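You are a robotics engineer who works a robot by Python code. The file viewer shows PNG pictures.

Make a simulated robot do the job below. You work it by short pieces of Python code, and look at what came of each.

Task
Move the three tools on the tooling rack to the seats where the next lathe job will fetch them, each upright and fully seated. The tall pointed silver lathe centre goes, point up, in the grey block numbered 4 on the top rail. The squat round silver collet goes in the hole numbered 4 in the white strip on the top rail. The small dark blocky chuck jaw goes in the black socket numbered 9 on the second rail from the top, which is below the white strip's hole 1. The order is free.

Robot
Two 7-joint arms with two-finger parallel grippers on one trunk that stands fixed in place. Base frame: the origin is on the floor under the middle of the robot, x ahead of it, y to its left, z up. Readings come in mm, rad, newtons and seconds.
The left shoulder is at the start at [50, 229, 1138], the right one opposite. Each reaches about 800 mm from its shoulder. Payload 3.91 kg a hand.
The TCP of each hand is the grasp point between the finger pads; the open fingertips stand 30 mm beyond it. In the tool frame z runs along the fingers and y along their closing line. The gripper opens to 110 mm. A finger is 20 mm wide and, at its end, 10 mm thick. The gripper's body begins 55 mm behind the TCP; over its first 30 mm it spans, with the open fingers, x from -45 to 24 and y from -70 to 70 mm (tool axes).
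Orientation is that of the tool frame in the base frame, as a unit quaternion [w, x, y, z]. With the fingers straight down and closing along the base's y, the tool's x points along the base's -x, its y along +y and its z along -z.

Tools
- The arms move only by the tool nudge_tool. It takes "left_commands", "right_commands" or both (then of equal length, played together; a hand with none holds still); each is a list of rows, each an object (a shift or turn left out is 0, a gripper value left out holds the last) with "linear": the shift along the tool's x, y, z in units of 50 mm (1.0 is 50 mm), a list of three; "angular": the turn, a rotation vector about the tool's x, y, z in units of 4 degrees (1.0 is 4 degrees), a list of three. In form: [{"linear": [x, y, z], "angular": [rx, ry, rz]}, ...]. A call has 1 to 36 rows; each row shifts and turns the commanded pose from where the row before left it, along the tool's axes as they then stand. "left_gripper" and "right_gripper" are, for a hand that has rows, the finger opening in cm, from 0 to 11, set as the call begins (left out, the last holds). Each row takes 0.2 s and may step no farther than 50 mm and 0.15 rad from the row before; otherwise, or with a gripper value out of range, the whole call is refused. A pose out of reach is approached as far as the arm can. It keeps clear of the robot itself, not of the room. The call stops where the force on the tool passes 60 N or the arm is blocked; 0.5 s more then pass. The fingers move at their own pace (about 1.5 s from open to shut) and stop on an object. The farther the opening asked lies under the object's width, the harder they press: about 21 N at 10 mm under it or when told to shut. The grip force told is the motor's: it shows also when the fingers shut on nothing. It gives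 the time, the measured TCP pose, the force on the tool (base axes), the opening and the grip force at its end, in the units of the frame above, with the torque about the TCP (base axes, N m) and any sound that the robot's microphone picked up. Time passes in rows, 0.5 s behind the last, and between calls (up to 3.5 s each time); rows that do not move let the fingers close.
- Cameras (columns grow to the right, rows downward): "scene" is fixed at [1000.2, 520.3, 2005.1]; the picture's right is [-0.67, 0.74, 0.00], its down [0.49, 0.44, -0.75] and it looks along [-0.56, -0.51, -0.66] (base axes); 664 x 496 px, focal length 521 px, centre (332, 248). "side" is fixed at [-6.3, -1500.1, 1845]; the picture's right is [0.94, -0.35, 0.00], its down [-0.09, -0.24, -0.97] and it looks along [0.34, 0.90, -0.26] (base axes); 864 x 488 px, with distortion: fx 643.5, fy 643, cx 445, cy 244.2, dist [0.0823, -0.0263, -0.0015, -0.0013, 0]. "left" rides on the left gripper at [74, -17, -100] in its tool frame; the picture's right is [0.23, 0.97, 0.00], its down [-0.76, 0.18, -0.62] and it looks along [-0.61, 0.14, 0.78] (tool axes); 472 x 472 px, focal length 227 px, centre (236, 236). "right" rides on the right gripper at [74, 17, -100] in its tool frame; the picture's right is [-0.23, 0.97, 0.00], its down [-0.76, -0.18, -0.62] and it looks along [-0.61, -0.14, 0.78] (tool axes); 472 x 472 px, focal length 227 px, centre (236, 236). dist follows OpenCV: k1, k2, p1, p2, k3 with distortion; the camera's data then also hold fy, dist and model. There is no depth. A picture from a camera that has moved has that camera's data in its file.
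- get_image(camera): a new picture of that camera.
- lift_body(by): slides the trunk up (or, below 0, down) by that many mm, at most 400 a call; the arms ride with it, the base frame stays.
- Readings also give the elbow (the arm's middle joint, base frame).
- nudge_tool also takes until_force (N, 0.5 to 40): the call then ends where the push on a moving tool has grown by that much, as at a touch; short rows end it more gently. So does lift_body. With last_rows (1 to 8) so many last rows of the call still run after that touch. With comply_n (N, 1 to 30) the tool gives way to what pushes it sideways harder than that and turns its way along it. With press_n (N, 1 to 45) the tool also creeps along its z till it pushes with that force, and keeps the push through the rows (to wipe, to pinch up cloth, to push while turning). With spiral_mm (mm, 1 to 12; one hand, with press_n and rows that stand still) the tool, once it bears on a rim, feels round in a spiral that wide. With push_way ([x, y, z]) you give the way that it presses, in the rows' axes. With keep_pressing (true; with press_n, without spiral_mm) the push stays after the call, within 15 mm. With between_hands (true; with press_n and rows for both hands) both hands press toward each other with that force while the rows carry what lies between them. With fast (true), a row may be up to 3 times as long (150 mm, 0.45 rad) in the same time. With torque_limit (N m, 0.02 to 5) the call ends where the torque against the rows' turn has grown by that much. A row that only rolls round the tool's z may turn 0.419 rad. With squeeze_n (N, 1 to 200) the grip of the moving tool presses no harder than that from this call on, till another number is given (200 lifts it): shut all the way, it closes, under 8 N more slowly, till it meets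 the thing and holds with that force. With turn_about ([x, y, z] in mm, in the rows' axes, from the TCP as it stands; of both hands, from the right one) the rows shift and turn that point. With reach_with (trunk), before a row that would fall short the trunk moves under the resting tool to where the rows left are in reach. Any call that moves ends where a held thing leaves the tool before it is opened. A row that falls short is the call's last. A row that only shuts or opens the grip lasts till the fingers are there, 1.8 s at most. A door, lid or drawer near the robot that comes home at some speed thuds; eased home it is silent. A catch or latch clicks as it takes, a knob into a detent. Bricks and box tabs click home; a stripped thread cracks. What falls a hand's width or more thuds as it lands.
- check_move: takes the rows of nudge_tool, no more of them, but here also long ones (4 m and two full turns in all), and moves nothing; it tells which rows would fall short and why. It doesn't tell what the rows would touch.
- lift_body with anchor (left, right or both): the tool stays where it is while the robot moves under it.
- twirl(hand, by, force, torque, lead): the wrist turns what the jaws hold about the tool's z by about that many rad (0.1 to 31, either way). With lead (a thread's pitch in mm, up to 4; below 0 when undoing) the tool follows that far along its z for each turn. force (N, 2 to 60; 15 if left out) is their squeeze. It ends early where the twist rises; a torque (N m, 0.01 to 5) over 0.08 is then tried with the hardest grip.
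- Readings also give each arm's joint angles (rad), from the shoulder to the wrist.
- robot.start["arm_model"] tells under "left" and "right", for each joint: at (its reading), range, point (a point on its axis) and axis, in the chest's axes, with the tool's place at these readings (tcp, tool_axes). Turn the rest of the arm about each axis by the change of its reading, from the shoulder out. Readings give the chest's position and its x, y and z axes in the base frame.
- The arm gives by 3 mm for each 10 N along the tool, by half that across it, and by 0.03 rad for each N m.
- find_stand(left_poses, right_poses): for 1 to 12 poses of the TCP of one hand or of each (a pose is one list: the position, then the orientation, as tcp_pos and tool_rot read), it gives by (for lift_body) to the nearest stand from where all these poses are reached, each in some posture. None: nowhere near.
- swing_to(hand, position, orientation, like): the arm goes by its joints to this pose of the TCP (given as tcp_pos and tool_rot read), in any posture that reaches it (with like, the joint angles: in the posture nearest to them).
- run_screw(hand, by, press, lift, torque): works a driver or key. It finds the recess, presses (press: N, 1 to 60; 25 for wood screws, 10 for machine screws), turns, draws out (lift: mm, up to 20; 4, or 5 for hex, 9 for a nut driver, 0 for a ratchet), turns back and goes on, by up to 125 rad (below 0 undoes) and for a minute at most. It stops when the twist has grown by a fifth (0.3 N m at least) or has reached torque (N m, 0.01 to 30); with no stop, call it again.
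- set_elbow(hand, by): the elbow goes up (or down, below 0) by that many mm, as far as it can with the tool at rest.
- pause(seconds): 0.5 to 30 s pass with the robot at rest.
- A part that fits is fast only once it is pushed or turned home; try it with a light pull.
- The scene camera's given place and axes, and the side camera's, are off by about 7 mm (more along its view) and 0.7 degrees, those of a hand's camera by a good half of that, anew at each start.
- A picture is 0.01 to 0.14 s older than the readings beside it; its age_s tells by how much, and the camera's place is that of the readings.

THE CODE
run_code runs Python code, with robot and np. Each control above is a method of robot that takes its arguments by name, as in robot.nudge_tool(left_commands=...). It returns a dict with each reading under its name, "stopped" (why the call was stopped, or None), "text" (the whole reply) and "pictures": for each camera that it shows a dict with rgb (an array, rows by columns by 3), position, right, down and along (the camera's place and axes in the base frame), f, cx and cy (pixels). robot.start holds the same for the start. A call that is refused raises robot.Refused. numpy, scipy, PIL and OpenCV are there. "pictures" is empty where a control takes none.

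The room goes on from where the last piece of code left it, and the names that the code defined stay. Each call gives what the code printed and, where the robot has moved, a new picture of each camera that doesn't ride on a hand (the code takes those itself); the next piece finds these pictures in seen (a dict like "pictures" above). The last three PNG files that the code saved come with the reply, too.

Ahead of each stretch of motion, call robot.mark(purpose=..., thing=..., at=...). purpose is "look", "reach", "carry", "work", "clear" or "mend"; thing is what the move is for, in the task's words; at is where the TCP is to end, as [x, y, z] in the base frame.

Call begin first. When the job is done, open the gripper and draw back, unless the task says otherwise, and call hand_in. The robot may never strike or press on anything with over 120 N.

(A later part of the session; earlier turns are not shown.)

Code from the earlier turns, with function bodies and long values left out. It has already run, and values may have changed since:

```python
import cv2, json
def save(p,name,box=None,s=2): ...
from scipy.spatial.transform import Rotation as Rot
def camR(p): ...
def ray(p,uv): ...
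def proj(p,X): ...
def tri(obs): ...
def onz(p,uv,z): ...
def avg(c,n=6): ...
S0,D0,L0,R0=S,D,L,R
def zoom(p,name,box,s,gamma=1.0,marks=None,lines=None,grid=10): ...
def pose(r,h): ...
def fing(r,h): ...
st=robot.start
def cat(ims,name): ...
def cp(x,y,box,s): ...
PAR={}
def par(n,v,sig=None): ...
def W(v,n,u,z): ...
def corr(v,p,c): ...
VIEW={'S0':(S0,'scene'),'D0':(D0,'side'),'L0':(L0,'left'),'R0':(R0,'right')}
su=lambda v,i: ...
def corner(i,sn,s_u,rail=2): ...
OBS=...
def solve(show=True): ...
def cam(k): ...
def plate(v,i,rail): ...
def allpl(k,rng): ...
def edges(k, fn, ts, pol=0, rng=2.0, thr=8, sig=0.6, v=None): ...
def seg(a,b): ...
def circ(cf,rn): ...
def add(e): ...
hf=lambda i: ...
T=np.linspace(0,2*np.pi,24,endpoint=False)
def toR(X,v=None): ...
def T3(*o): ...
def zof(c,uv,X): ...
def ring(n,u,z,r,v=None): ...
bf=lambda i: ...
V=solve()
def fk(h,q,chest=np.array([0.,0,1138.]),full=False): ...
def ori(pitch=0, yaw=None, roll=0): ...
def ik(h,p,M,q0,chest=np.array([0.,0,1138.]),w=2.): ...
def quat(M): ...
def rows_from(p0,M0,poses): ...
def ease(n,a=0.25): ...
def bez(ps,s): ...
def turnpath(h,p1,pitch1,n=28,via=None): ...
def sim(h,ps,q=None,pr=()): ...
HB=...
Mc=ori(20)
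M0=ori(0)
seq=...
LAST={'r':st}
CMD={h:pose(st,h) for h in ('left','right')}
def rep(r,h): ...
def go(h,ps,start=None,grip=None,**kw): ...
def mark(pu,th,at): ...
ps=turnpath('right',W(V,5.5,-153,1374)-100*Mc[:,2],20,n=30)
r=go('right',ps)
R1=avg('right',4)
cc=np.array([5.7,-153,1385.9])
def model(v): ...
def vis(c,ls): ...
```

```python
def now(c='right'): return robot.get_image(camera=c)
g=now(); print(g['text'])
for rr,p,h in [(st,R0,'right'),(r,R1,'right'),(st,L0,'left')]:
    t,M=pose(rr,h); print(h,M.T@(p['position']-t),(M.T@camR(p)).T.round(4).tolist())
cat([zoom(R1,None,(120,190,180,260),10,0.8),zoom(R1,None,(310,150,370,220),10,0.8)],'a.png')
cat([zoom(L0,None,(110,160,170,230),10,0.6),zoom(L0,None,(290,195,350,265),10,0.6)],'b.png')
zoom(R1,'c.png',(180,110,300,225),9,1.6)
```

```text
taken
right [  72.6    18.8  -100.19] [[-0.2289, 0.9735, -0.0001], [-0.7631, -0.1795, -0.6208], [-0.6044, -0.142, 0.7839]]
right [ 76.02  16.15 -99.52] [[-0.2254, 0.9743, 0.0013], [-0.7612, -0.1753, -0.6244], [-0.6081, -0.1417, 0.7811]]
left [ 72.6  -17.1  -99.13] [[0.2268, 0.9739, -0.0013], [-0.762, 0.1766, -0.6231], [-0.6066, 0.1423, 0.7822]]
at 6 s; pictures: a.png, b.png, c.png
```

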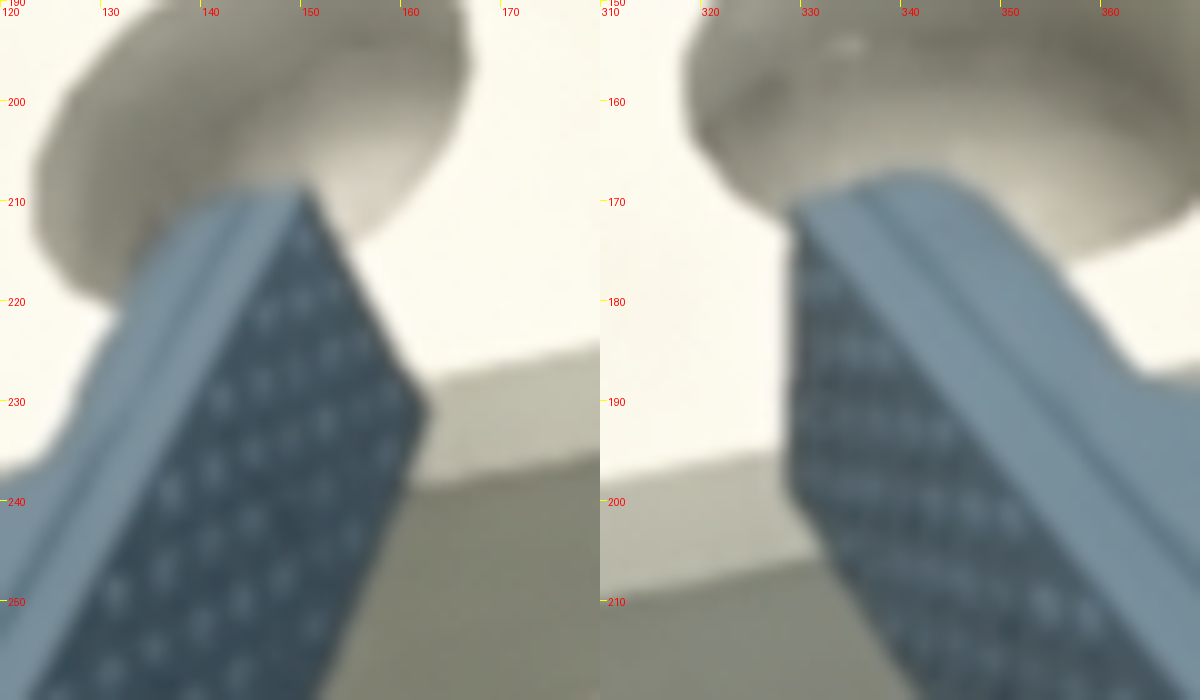

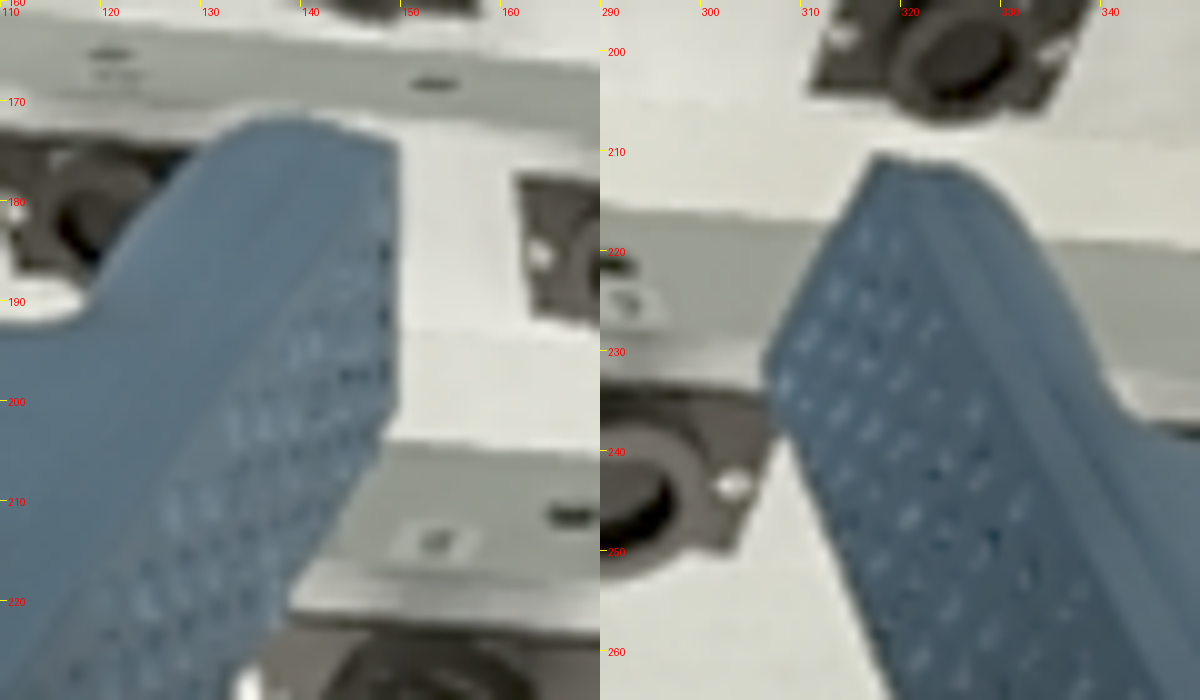

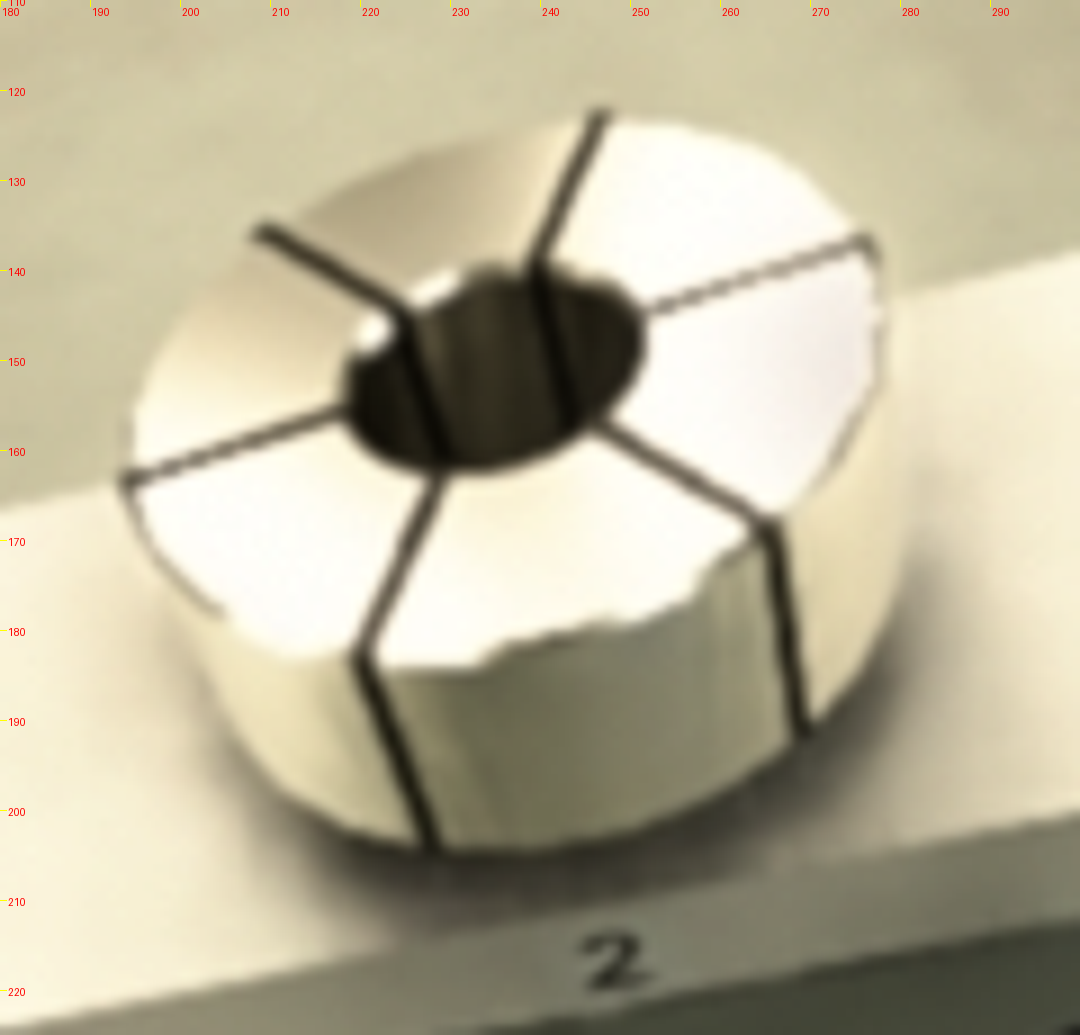

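```python
def orth(M): u,s,vt=np.linalg.svd(M); return u@vt
HE={'right':(np.array([74,17.2,-100.]),orth(np.array([[-0.227,0.974,0],[-0.762,-0.177,-0.623],[-0.6064,-0.142,0.7824]]).T)),
    'left':(np.array([74,-17.2,-100.]),orth(np.array([[0.227,0.974,0],[-0.762,0.177,-0.623],[-0.6064,0.142,0.7824]]).T))}
TP={}
def tool(v,k):
    t,M=TP[k]; return t+np.array([v[f'{k}_p{i}'] for i in range(3)]),Rot.from_rotvec(np.radians([v[f'{k}_a{i}'] for i in range(3)])).as_matrix()@M
def hecam(v,p,c,t,M):
    q=dict(p); Mc_=M@HE[c][1]
    q['position']=t+M@HE[c][0]+Mc_@np.array([v[f'{c}_t{i}'] for i in range(3)])
    q['right'],q['down'],q['along']=(Mc_@Rot.from_rotvec(np.radians([v[f'{c}_r{i}'] for i in range(3)])).as_matrix()).T; return q
def corr(v,p,c,k=None):
    if k: return hecam(v,p,c,*tool(v,k))
    q=dict(p); M=camR(p)
    q['position']=np.array(p['position'])+M@np.array([v[f'{c}_t{i}'] for i in range(3)])
    M=M@Rot.from_rotvec(np.radians([v[f'{c}_r{i}'] for i in range(3)])).as_matrix()
    q['right'],q['down'],q['along']=M.T; return q
def addview(k,p,h,rr,cmd=None):
    M1=camR(p)@HE[h][1].T; t1=p['position']-M1@HE[h][0]; l=[(t1,M1),pose(rr,h)]+([cmd] if cmd else [])
    TP[k]=(np.mean([a for a,b in l],0),orth(np.mean([b for a,b in l],0))); VIEW[k]=(p,h,k)
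    for i in range(3): par(f'{k}_p{i}',0,0.7); par(f'{k}_a{i}',0,0.15); V[f'{k}_p{i}']=0; V[f'{k}_a{i}']=0
addview('L0',L0,'left',st);addview('R0',R0,'right',st);addview('R1',R1,'right',r,CMD['right'])
par('fw',9,1);par('fg',55.1,.3);par('fz',30,.7)
def fpt(k,sx,sy): return lambda v:(lambda t,M:t+M@np.array([sx*v['fw'],sy*v['fg'],v['fz']]))(*tool(v,k))
for k,l in [('R1',[(150.5,207.9),(163.2,231.1),(329.1,170.3),(328.4,199.3)]),('L0',[(149.8,174.2),(149.8,200.7),(317.6,210),(305.7,231.9)])]:
    for uv,s in zip(l,[(1,-1),(-1,-1),(1,1),(-1,1)]): OBS.append((k,fpt(k,*s),uv,.5))
for n_,x in dict(cn=5.7,cu=-153,cz=1386,cr=35.8,ca=0).items(): par(n_,x)
slit=lambda j:(lambda v:W(v,v['cn']+v['cr']*np.cos(np.radians(v['ca']+30+60*j)),v['cu']+v['cr']*np.sin(np.radians(v['ca']+30+60*j)),v['cz']))
for j,uv in enumerate([(208.8,135.2),(193.7,163.6),(220.1,182.7),(265.5,168.4),(276.6,136.7),(246.9,122.2)]): OBS.append(('R1',slit(j),uv,.6))
OBS+=[('S0',lambda v:W(v,v['cn'],v['cu'],v['cz']),(189.3,255.8),.4),('D0',lambda v:W(v,v['cn'],v['cu'],v['cz']),(508.4,270.9),.4)]
def arc(a,b,n=16): return np.radians(np.linspace(a,b,n))
add(edges('R1',circ(hf(1),'rh'),arc(-120,125),rng=4)); add(edges('R1',circ(hf(3),'rh'),arc(-150,130),rng=4)); add(edges('R1',circ(hf(4),'rh'),arc(20,170,10),rng=4))
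for i in (10,11):
    add(edges('R1',seg(corner(i,-1,-1),corner(i,1,-1)),[.4,.6,.8],sig=.8)); add(edges('R1',seg(corner(i,-1,1),corner(i,1,1)),[.4,.6,.8],sig=.8)); add(edges('R1',seg(corner(i,1,-1),corner(i,1,1)),[.1,.15,.9],sig=.8))
V=solve()
print([ (proj(cam(k),f(V))-uv).round(1) for k,f,uv,s in OBS[-16:]])
t,M=tool(V,'R1'); print('tool-cmd',t-CMD['right'][0],np.degrees(Rot.from_matrix(M@Mc.T).as_rotvec()))
```

```text
rms 0.3976776654865914 1306
scene_t0 1.30±1.48; scene_r0 0.63±0.06; scene_t1 -1.28±1.18; scene_r1 -0.55±0.08; scene_t2 -4.90±1.97; scene_r2 -0.47±0.06; side_t0 -1.40±2.81; side_r0 0.14±0.06; side_t1 -0.64±1.84; side_r1 -0.07±0.10; side_t2 2.26±3.36; side_r2 -0.03±0.08; left_t0 0.22±0.49; left_r0 0.01±0.15; left_t1 -0.81±0.60; left_r1 0.18±0.15; left_t2 -3.02±0.83; left_r2 -0.23±0.12; right_t0 -1.29±0.41; right_r0 -0.02±0.15; right_t1 -0.81±0.59; right_r1 -0.01±0.13; right_t2 5.47±0.74; right_r2 0.07±0.11; x0 634.50±0.63; yaw 8.05±0.09; s9 -22.90±0.54; pitch 139.17±0.26; z2 1100.22±0.84; z3 897.58±1.19; z4 691.32±1.64; pw 21.65±0.20; pl 35.82±0.14; sh 17.00±300.00; zs 1350.28±0.59; zb 1366.75±0.94; ntop 5.30±0.38; h1 -50.64±0.59; h2 -141.00±300.00; h3 -248.89±0.65; h4 -353.89±0.82; h5 -458.78±1.00; h6 -563.07±1.15; h7 -662.12±1.31; h8 -760.76±1.48; b3 529.89±1.21; b4 390.81±0.99; b5 244.72±0.85; b6 104.34±0.97; rh 24.09±0.09; rb 19.48±0.12; nb 0.45±0.66; ztip 1562.39±0.99; L0_p0 0.18±0.65; L0_a0 -0.00±0.13; L0_p1 -0.49±0.73; L0_a1 -0.01±0.14; L0_p2 0.28±0.61; L0_a2 0.04±0.13; R0_p0 -0.20±0.62; R0_a0 0.02±0.12; R0_p1 -0.02±0.59; R0_a1 0.10±0.15; R0_p2 0.17±0.56; R0_a2 -0.04±0.11; R1_p0 -0.00±0.59; R1_a0 0.04±0.12; R1_p1 0.13±0.60; R1_a1 0.13±0.17; R1_p2 -0.11±0.55; R1_a2 -0.07±0.13; fw 9.55±0.15; fg 55.29±0.30; fz 29.42±0.70; cn 5.58±0.67; cu -152.78±0.61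; cz 1385.47±0.71; cr 36.06±0.30; ca 6.89±0.40
[array([0.1, 0.2]), array([0. , 0.2]), array([-0.1, -0.1]), array([-0. , -0.3]), array([ 0.1, -0.2]), array([0. , 0.2]), array([-0.1,  0. ]), array([ 0.1, -0.1]), array([0.1, 0. ]), array([-0.1, -0.1]), array([-0.2,  0. ]), array([ 0.1, -0.1]), array([ 0. , -0.2]), array([-0. ,  0.4]), array([-0.2, -0. ]), array([-0.2, -0. ])]
tool-cmd [-0.39  0.49 -0.38] [-0.07  0.2  -0.15]
at 6 s; pictures: none, as the robot has not moved
```

```python
def line(h,p1,M1=None,n=None,via=(),a=0.3,start=None):
    p0,M0=start or CMD[h]; M1=M0 if M1 is None else M1
    rv=Rot.from_matrix(M1@M0.T).as_rotvec()
    return [(bez([p0,*via,p1],s),Rot.from_rotvec(rv*s).as_matrix()@M0) for s in ease(n,a)]
Mc=ori(20)
G=W(V,5.8,-153.2,1373.8)-6*Mc[:,2]
mark('reach','collet',G)
r=go('right',line('right',G,Mc,7),grip=9.5)
if not r['stopped'] and np.linalg.norm(r['right_wrist_force'])<3:
    r=go('right',[CMD['right']],grip=0)
R2=avg('right',4); addview('R2',R2,'right',r,CMD['right'])
cc=np.array([V['cn'],V['cu'],V['cz']])
zoom(R2,'a.png',(0,0,472,472),2.4,0.9,lines=vis(cam('R2'),model(V)+[ring(*cc,36)]),grid=20)
```

```text
t 8.2 stopped None | rack [   0.81 -152.92 1376.  ] err [0.6  0.37 0.15] roterr deg [-0.18  0.06 -0.2 ]
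  F [0.4, -0.5, 0.5] T [-0.01, 0.01, -0.03] gap 95.2 grip 0.1 q [2.433, 0.429, -2.033, 1.19, -1.573, 0.799, 0.754] chest [0.8, -0.9, 1138.0]
   {"right joints allow a turn about the tool's z of": [2.269, -3.665]}
t 9.3 stopped None | rack [   0.79 -153.02 1376.1 ] err [0.6  0.27 0.25] roterr deg [-0.11 -0.   -0.28]
  F [-1.3, -1.1, 0.5] T [0.02, -0.06, -0.02] gap 71.2 grip 20.5 q [2.445, 0.426, -2.056, 1.19, -1.555, 0.787, 0.754] chest [0.8, -0.9, 1138.0]
   {'left_mean force': [0.2, -0.01, 0.15], 'right_mean force': [0.2, -0.06, 0.12], "right joints allow a turn about the tool's z of": [2.269, -3.665]}
at 9 s; pictures: scene, side, a.png
```

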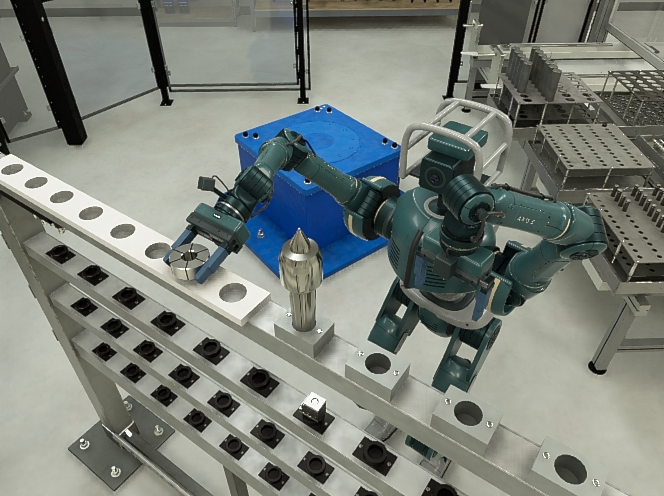

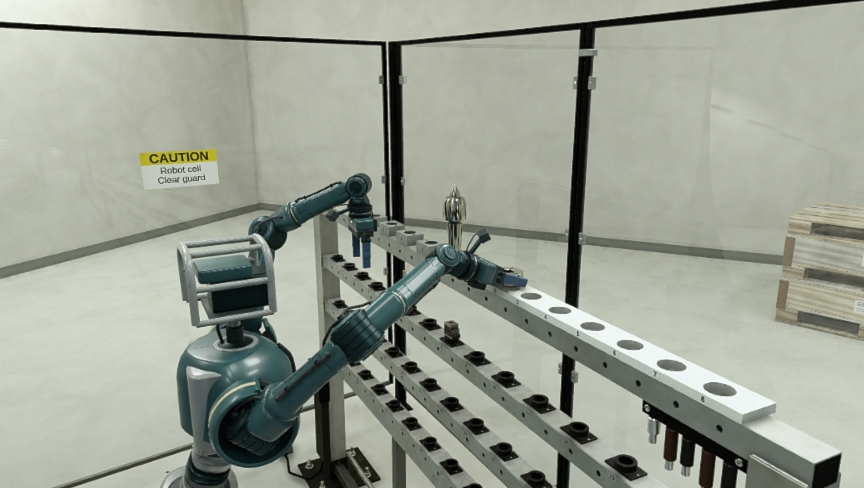

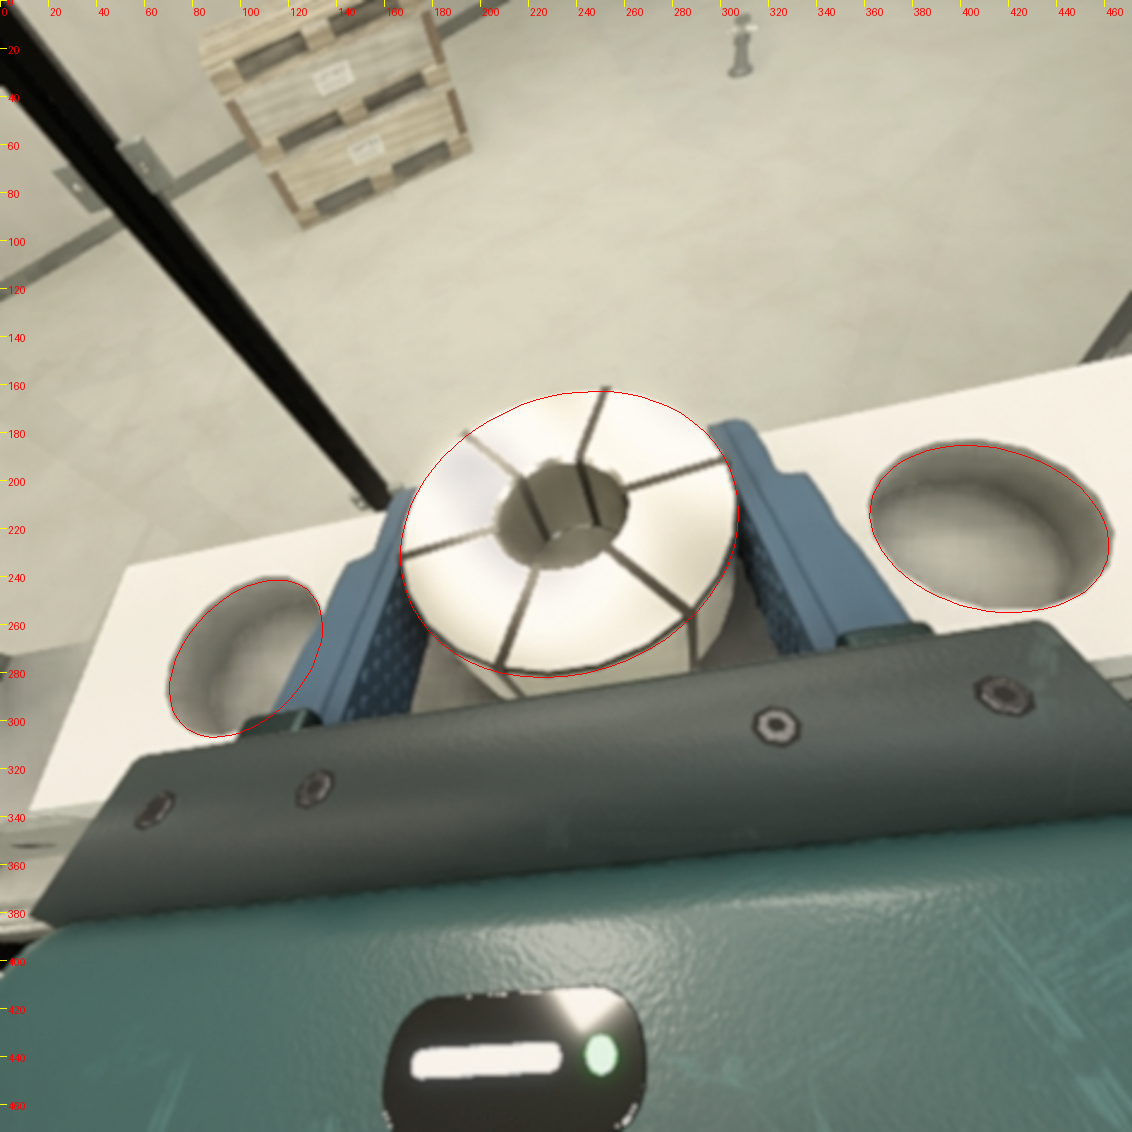

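```python
Z=np.array([0,0,1.])
G4=G+W(V,V['ntop'],V['h4'],0)-W(V,V['cn'],V['cu'],0)
mark('carry','collet',G4)
r=go('right',line('right',G+38*Z,n=5))
R3=avg('right',3); addview('R3',R3,'right',r,CMD['right'])
def shift(a,b,box):
    ga=cv2.cvtColor(a['rgb'],cv2.COLOR_RGB2GRAY);gb=cv2.cvtColor(b['rgb'],cv2.COLOR_RGB2GRAY)
    x0,y0,x1,y1=box; m=cv2.matchTemplate(gb[y0-25:y1+25,x0-25:x1+25],ga[y0:y1,x0:x1],cv2.TM_CCOEFF_NORMED)
    _,mx,_,l=cv2.minMaxLoc(m); return np.array(l)-25,mx
sh=shift(R2,R3,(190,180,290,260)); print(sh)
if not r['stopped'] and np.abs(sh[0]).max()<=3:
    r=go('right',line('right',G4+28*Z,n=10,via=[G4+42*Z]))
R4=avg('right',4); addview('R4',R4,'right',r,CMD['right'])
d=toR(CMD['right'][0])-toR(G)
zoom(R4,'a.png',(0,0,472,472),2.4,0.9,lines=vis(cam('R4'),model(V)+[ring(*(cc+d),36)]),grid=20)
S4,D4=avg('scene',3),avg('side',3)
cat([zoom(S4,None,(70,170,220,290),6),zoom(D4,None,(490,260,610,340),8)],'b.png')
```

```text
t 11.4 stopped None | rack [   1.13 -152.76 1413.  ] err [ 0.9   0.57 -0.85] roterr deg [-0.1   0.16 -0.13]
  F [0.4, 0.7, -8.5] T [-0.02, 0.04, -0.01] gap 71.0 grip 21.1 q [2.442, 0.37, -1.986, 1.03, -1.468, 0.864, 0.611] chest [0.8, -0.6, 1138.4]
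   {"right joints allow a turn about the tool's z of": [2.443, -3.491]}
(array([0, 0]), 0.9774124026298523)
t 13.7 stopped None | rack [  -0.13 -355.28 1402.7 ] err [ 0.13 -0.96 -1.15] roterr deg [-0.1   0.16 -0.13]
  F [0.0, -0.6, -8.2] T [0.02, 0.02, 0.01] gap 71.0 grip 20.5 q [2.29, 0.609, -1.819, 0.745, -1.295, 0.897, -0.002] chest [0.9, -0.9, 1138.4]
   {"right joints allow a turn about the tool's z of": [3.142, -2.967]}
at 14 s; pictures: scene, side, a.png, b.png
```

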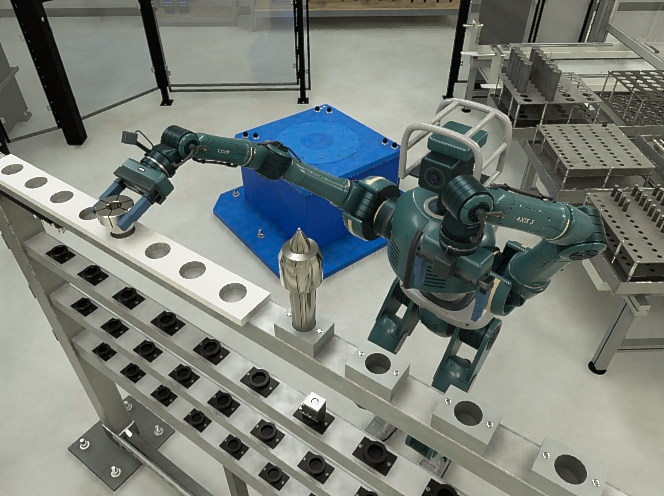

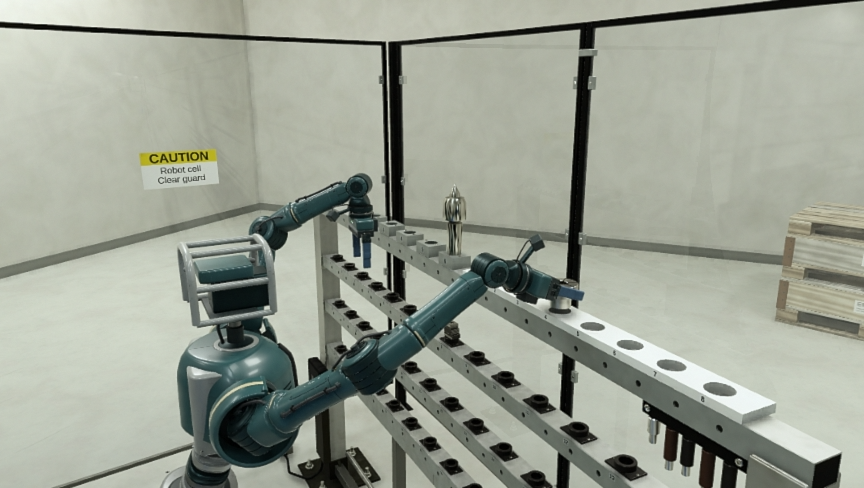

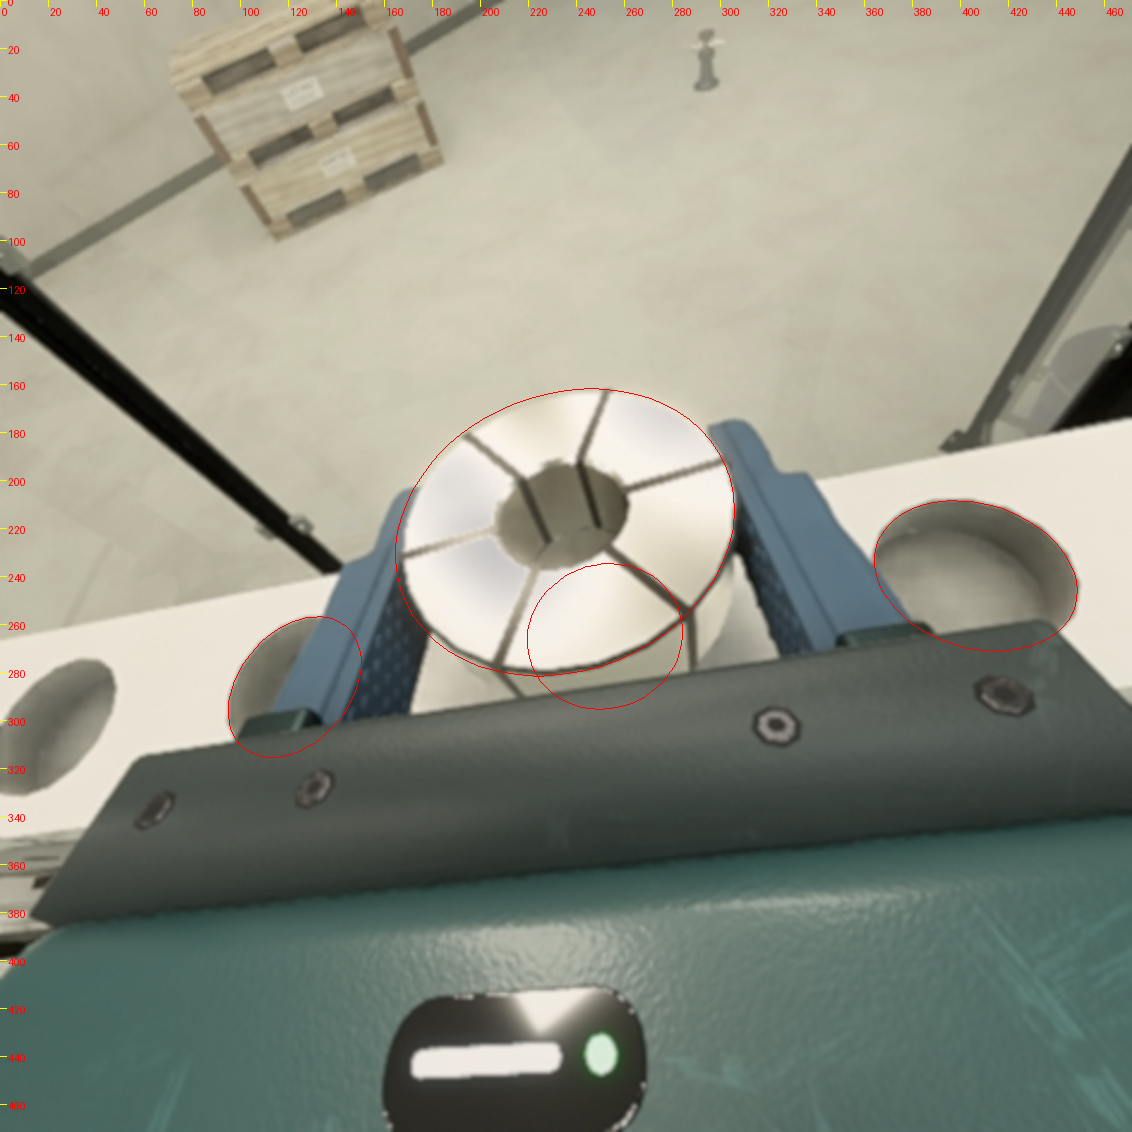

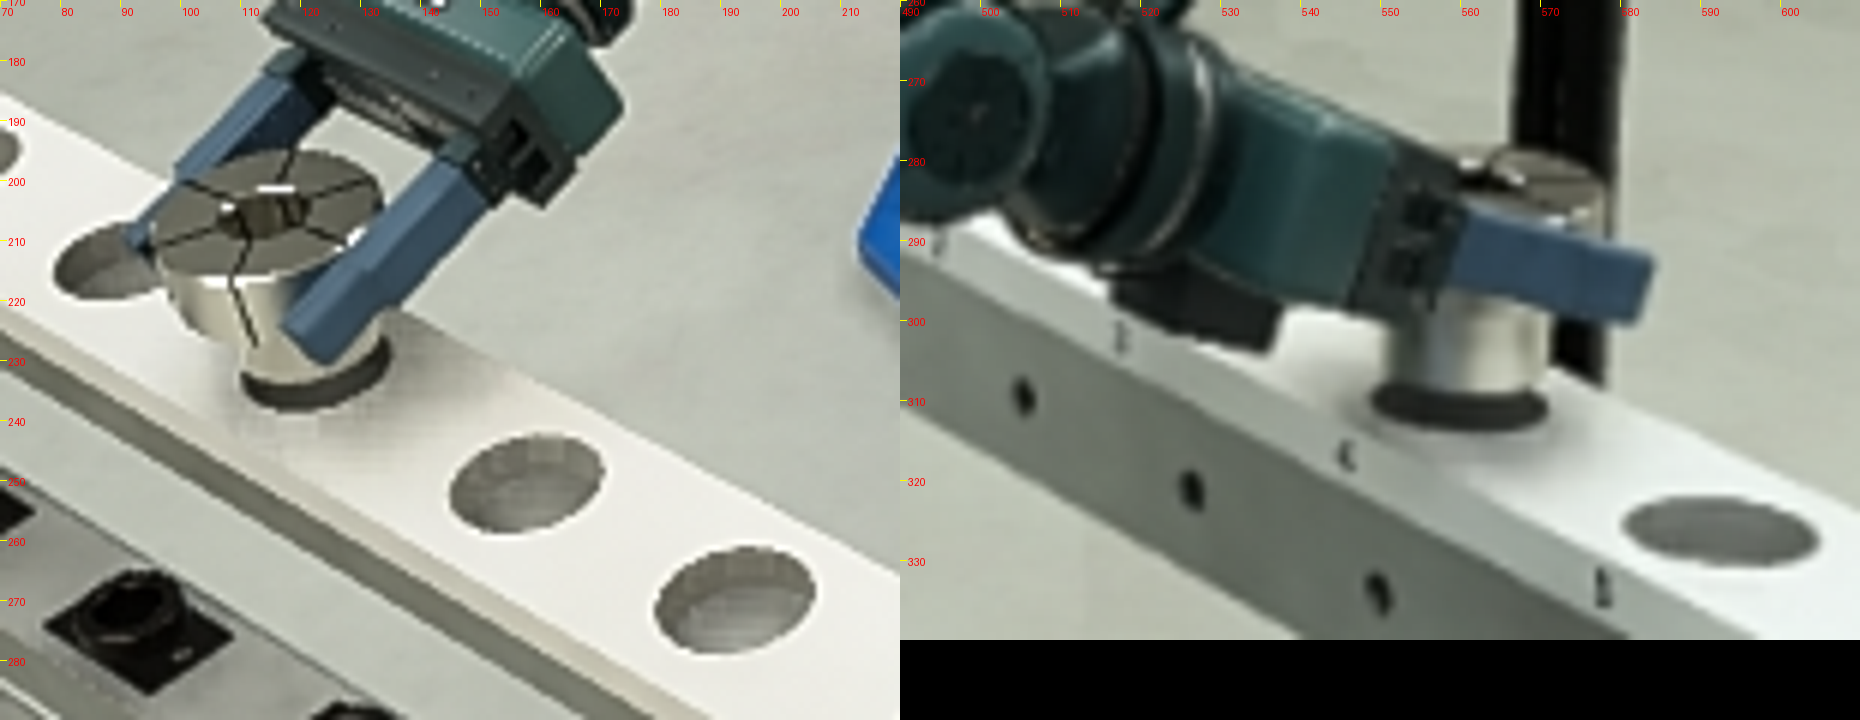

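```python
V['h2']=PAR['h2'][0]=-153
VIEW['S4']=(S4,'scene'); add(edges('S4',circ(hf(2),'rh'),T))
add(edges('R2',circ(hf(1),'rh'),arc(-50,140),rng=4)); add(edges('R2',circ(hf(3),'rh'),T,rng=4))
add(edges('R4',circ(hf(2),'rh'),arc(-150,60),rng=4)); add(edges('R4',circ(hf(3),'rh'),arc(20,110,8),rng=4)); add(edges('R4',circ(hf(5),'rh'),arc(-120,120),rng=4))
V=solve(False)
t2,M2=tool(V,'R2');t4,M4=tool(V,'R4')
peg=M2.T@(W(V,V['cn'],V['cu'],1334)-t2); pw=t4+M4@peg
print(toR(pw),V['ntop'],V['h4'],V['h2'],V['cu'])
dl=W(V,V['ntop'],V['h4'],pw[2])-pw; print(dl)
if np.linalg.norm(dl)<2.5:
    p0=CMD['right'][0]; G4=p0+dl-28*Z
    ps=[(p0+dl-k*Z,Mc) for k in (4,9,14,19,23,26,28,29.5)]
    mark('carry','collet',G4)
    r=go('right',ps,until_force=9); print(r['text'][:300])
```

```text
[   5.16 -354.41 1362.76] 5.270245161137379 -353.9610040190159 -152.71836841512757 -152.80323451163613
[0.04 0.46 0.  ]
t 15.8 stopped None | rack [  -1.   -354.44 1375.6 ] err [-0.81 -0.72  1.25] roterr deg [-0.02  0.01 -0.22]
  F [1.2, -0.1, -3.3] T [0.0, -0.09, 0.03] gap 70.9 grip 20.5 q [2.304, 0.688, -1.902, 0.908, -1.312, 0.81, 0.089] chest [0.6, -0.7, 1138.2]
   {"right joints allow a turn about the tool's z of": [2.967, -2.967]}
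time_s: 15.8
left_tcp_pos: [387.9, 229.8, 1362.8]
left_tool_rot: [0.0, 0.0, 1.0, -0.001]
left_wrist_force: [0.8, -0.1, 0.6]
left_ft_torque: [0.04, -0.04, -0.03]
left_finger_gap: 110.1
left_grip_force: 0.1
left_joint angles: [2.845, 0.424, -2.351, 1.147, 2.58, -2.009, 0.487]
left_elbow: [149.0, 345.2
at 16 s; pictures: scene, side
```

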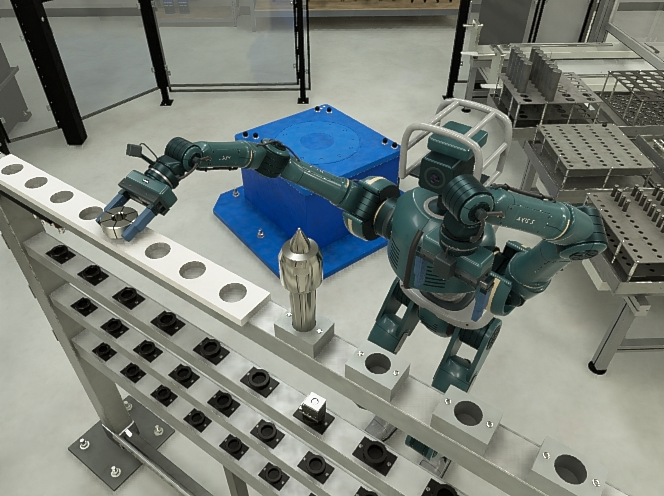

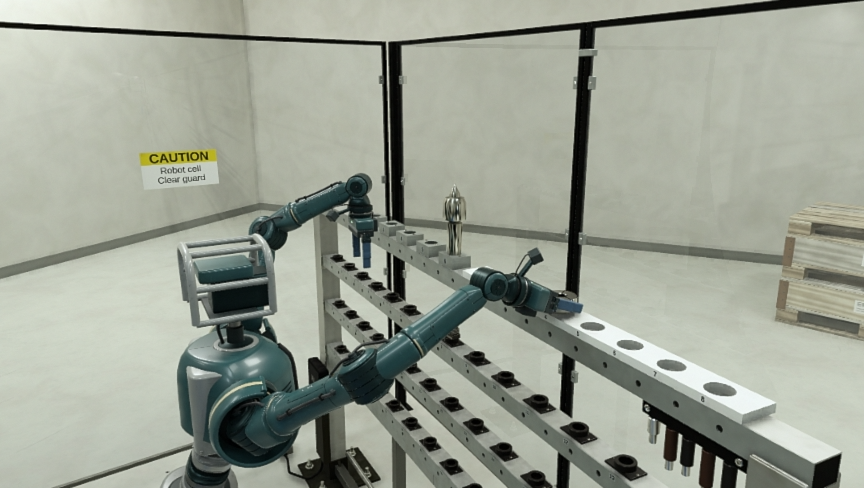

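```python
back=CMD['right'][0]-125*Mc[:,2]
mark('clear','collet',back)
r=go('right',[CMD['right']],grip=9.5)
if r['right_finger_gap']>88:
    r=go('right',line('right',back,n=6))
    M0=ori(0)
    ps=turnpath('left',W(V,-100,V['b6'],1487),0,n=30)
    print(max(np.linalg.norm(x['angular']) for x in rows_from(*CMD['left'],ps))*np.radians(4), max(toR(HB@M.T+p)[:,0].max() for p,M in ps))
    CMD['left']=(np.array([386.5,229.5,1363.]),CMD['left'][1])
    mark('reach','lathe centre',ps[-1][0])
    r=go('left',ps)
    L1=avg('left',4); addview('L1',L1,'left',r,CMD['left'])
    rl=[ring(V['nb'],V['b6'],z,r_) for z,r_ in [(1466,31.5),(1508,31.5),(1524,25)]]
    zoom(L1,'a.png',(0,0,472,472),2.6,0.9,lines=vis(cam('L1'),model(V)+rl+[plate(V,i,2) for i in range(5,12)]),grid=20)
S5,D5=avg('scene',3),avg('side',3)
rg=[ring(V['ntop'],V['h4'],V['cz'],36),ring(V['ntop'],V['h4'],V['cz']-27,36)]
cat([zoom(S5,None,(80,190,170,260),9,lines=vis(cam('S0'),rg)),zoom(D5,None,(520,270,600,335),10,lines=vis(cam('D0'),rg))],'b.png')
```

```text
t 17.8 stopped None | rack [  -0.52 -353.2  1375.9 ] err [-0.51  0.58  1.55] roterr deg [-0.02  0.01 -0.22]
  F [0.2, -0.5, 0.6] T [-0.04, 0.0, -0.02] gap 95.2 grip 0.1 q [2.3, 0.684, -1.899, 0.902, -1.311, 0.81, 0.086] chest [0.1, -0.7, 1136.8]
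   {'left_mean force': [-0.06, -0.12, -0.01], 'right_mean force': [0.22, -0.09, -0.58], "right joints allow a turn about the tool's z of": [2.967, -2.967]}
t 19.4 stopped None | rack [-118.43 -352.81 1417.8 ] err [-1.01  0.92  0.7 ] roterr deg [-0.02  0.01 -0.22]
  F [0.2, 0.5, -0.7] T [-0.04, -0.01, -0.02] gap 95.2 grip 0.2 q [2.569, 0.941, -1.904, 1.302, -1.424, 0.998, 0.262] chest [0.2, -0.7, 1136.8]
   {"right joints allow a turn about the tool's z of": [2.793, -3.142]}
0.13685211321217988 -70.0
t 25.9 stopped None | rack [-101.32  103.69 1485.2 ] err [-1.21 -0.89 -1.8 ] roterr deg [ 0.01 -0.08 -0.09]
  F [-0.8, -0.3, 0.5] T [0.02, 0.0, 0.02] gap 110.1 grip 0.0 q [2.663, 0.34, -1.862, 1.478, 1.077, -1.25, -1.813] chest [0.2, -0.8, 1136.8]
   {"left joints allow a turn about the tool's z of": [1.222, -5.934]}
at 26 s; pictures: scene, side, a.png, b.png
```

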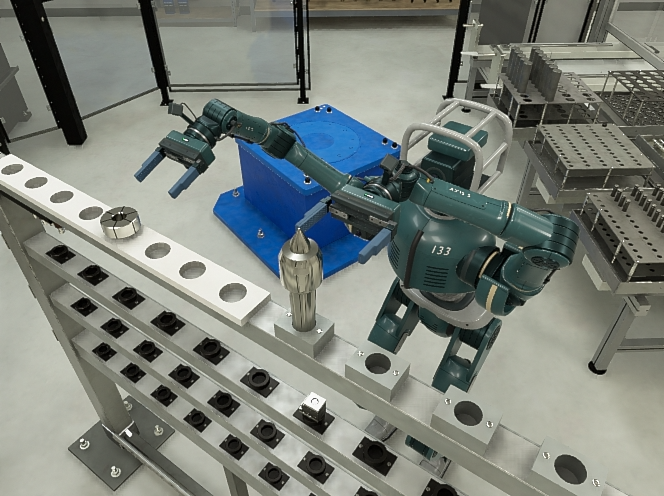

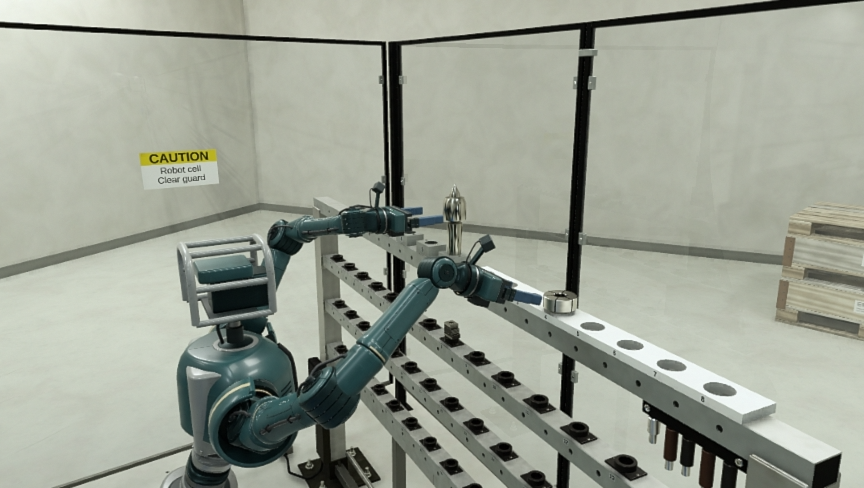

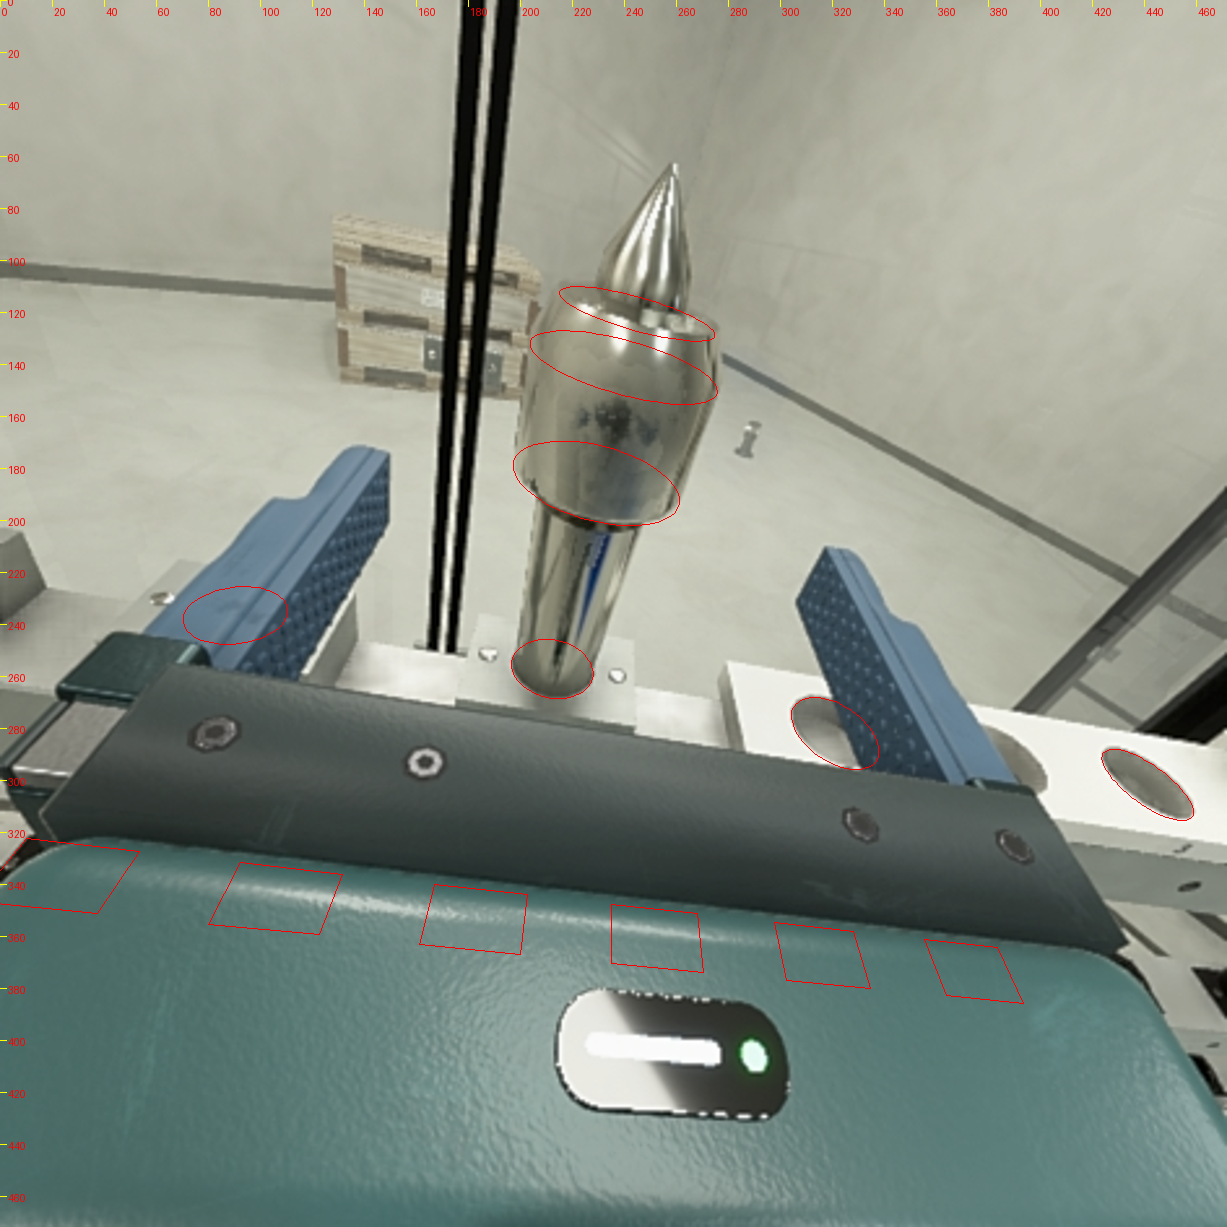

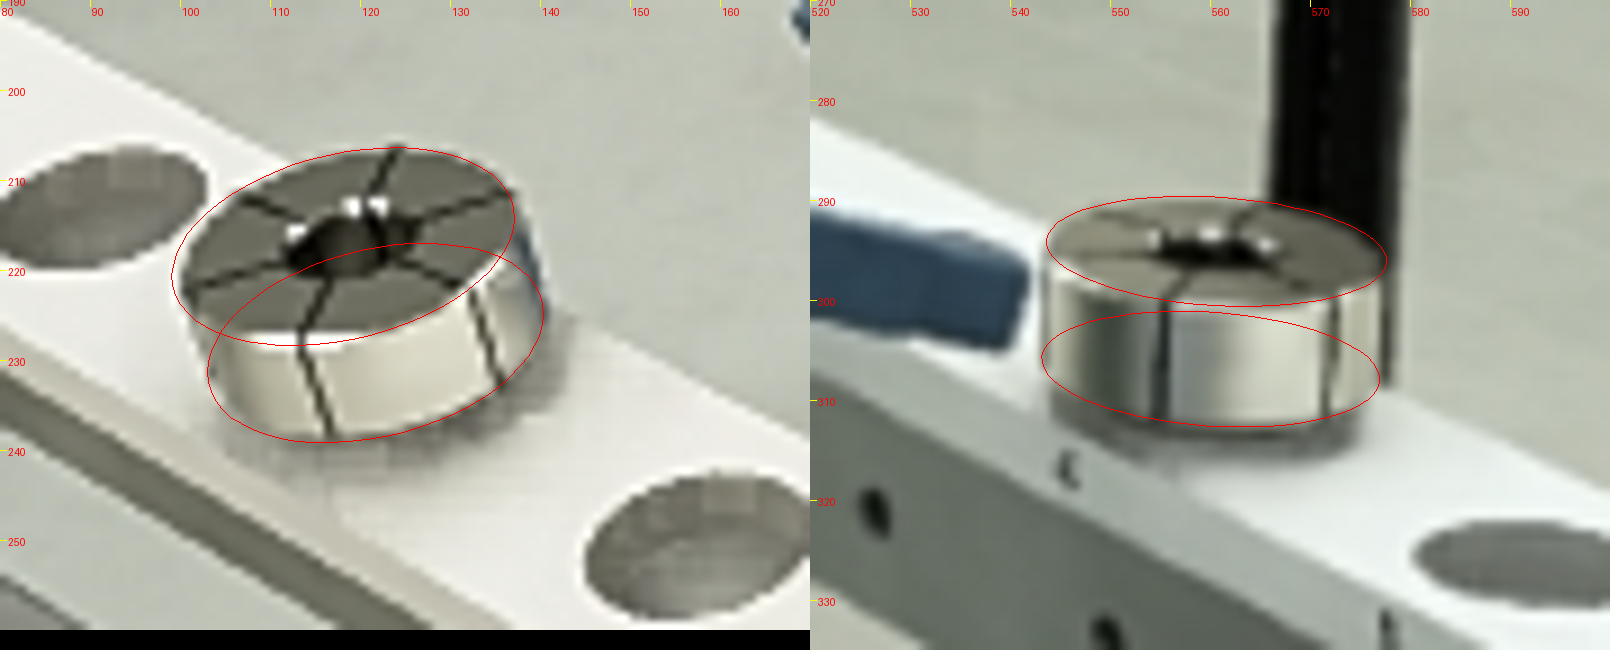

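```python
cat([zoom(L1,None,(230,50,290,110),9),zoom(L1,None,(165,225,255,290),9,1.3),zoom(L1,None,(40,205,90,255),9,1.3)],'a.png')
zoom(D4,'b.png',(370,210,480,280),14,1.3)
print(proj(cam('L1'),W(V,V['nb'],V['b6'],V['ztip'])))
```

```text
[259.5   61.86]
at 26 s; pictures: a.png, b.png
```

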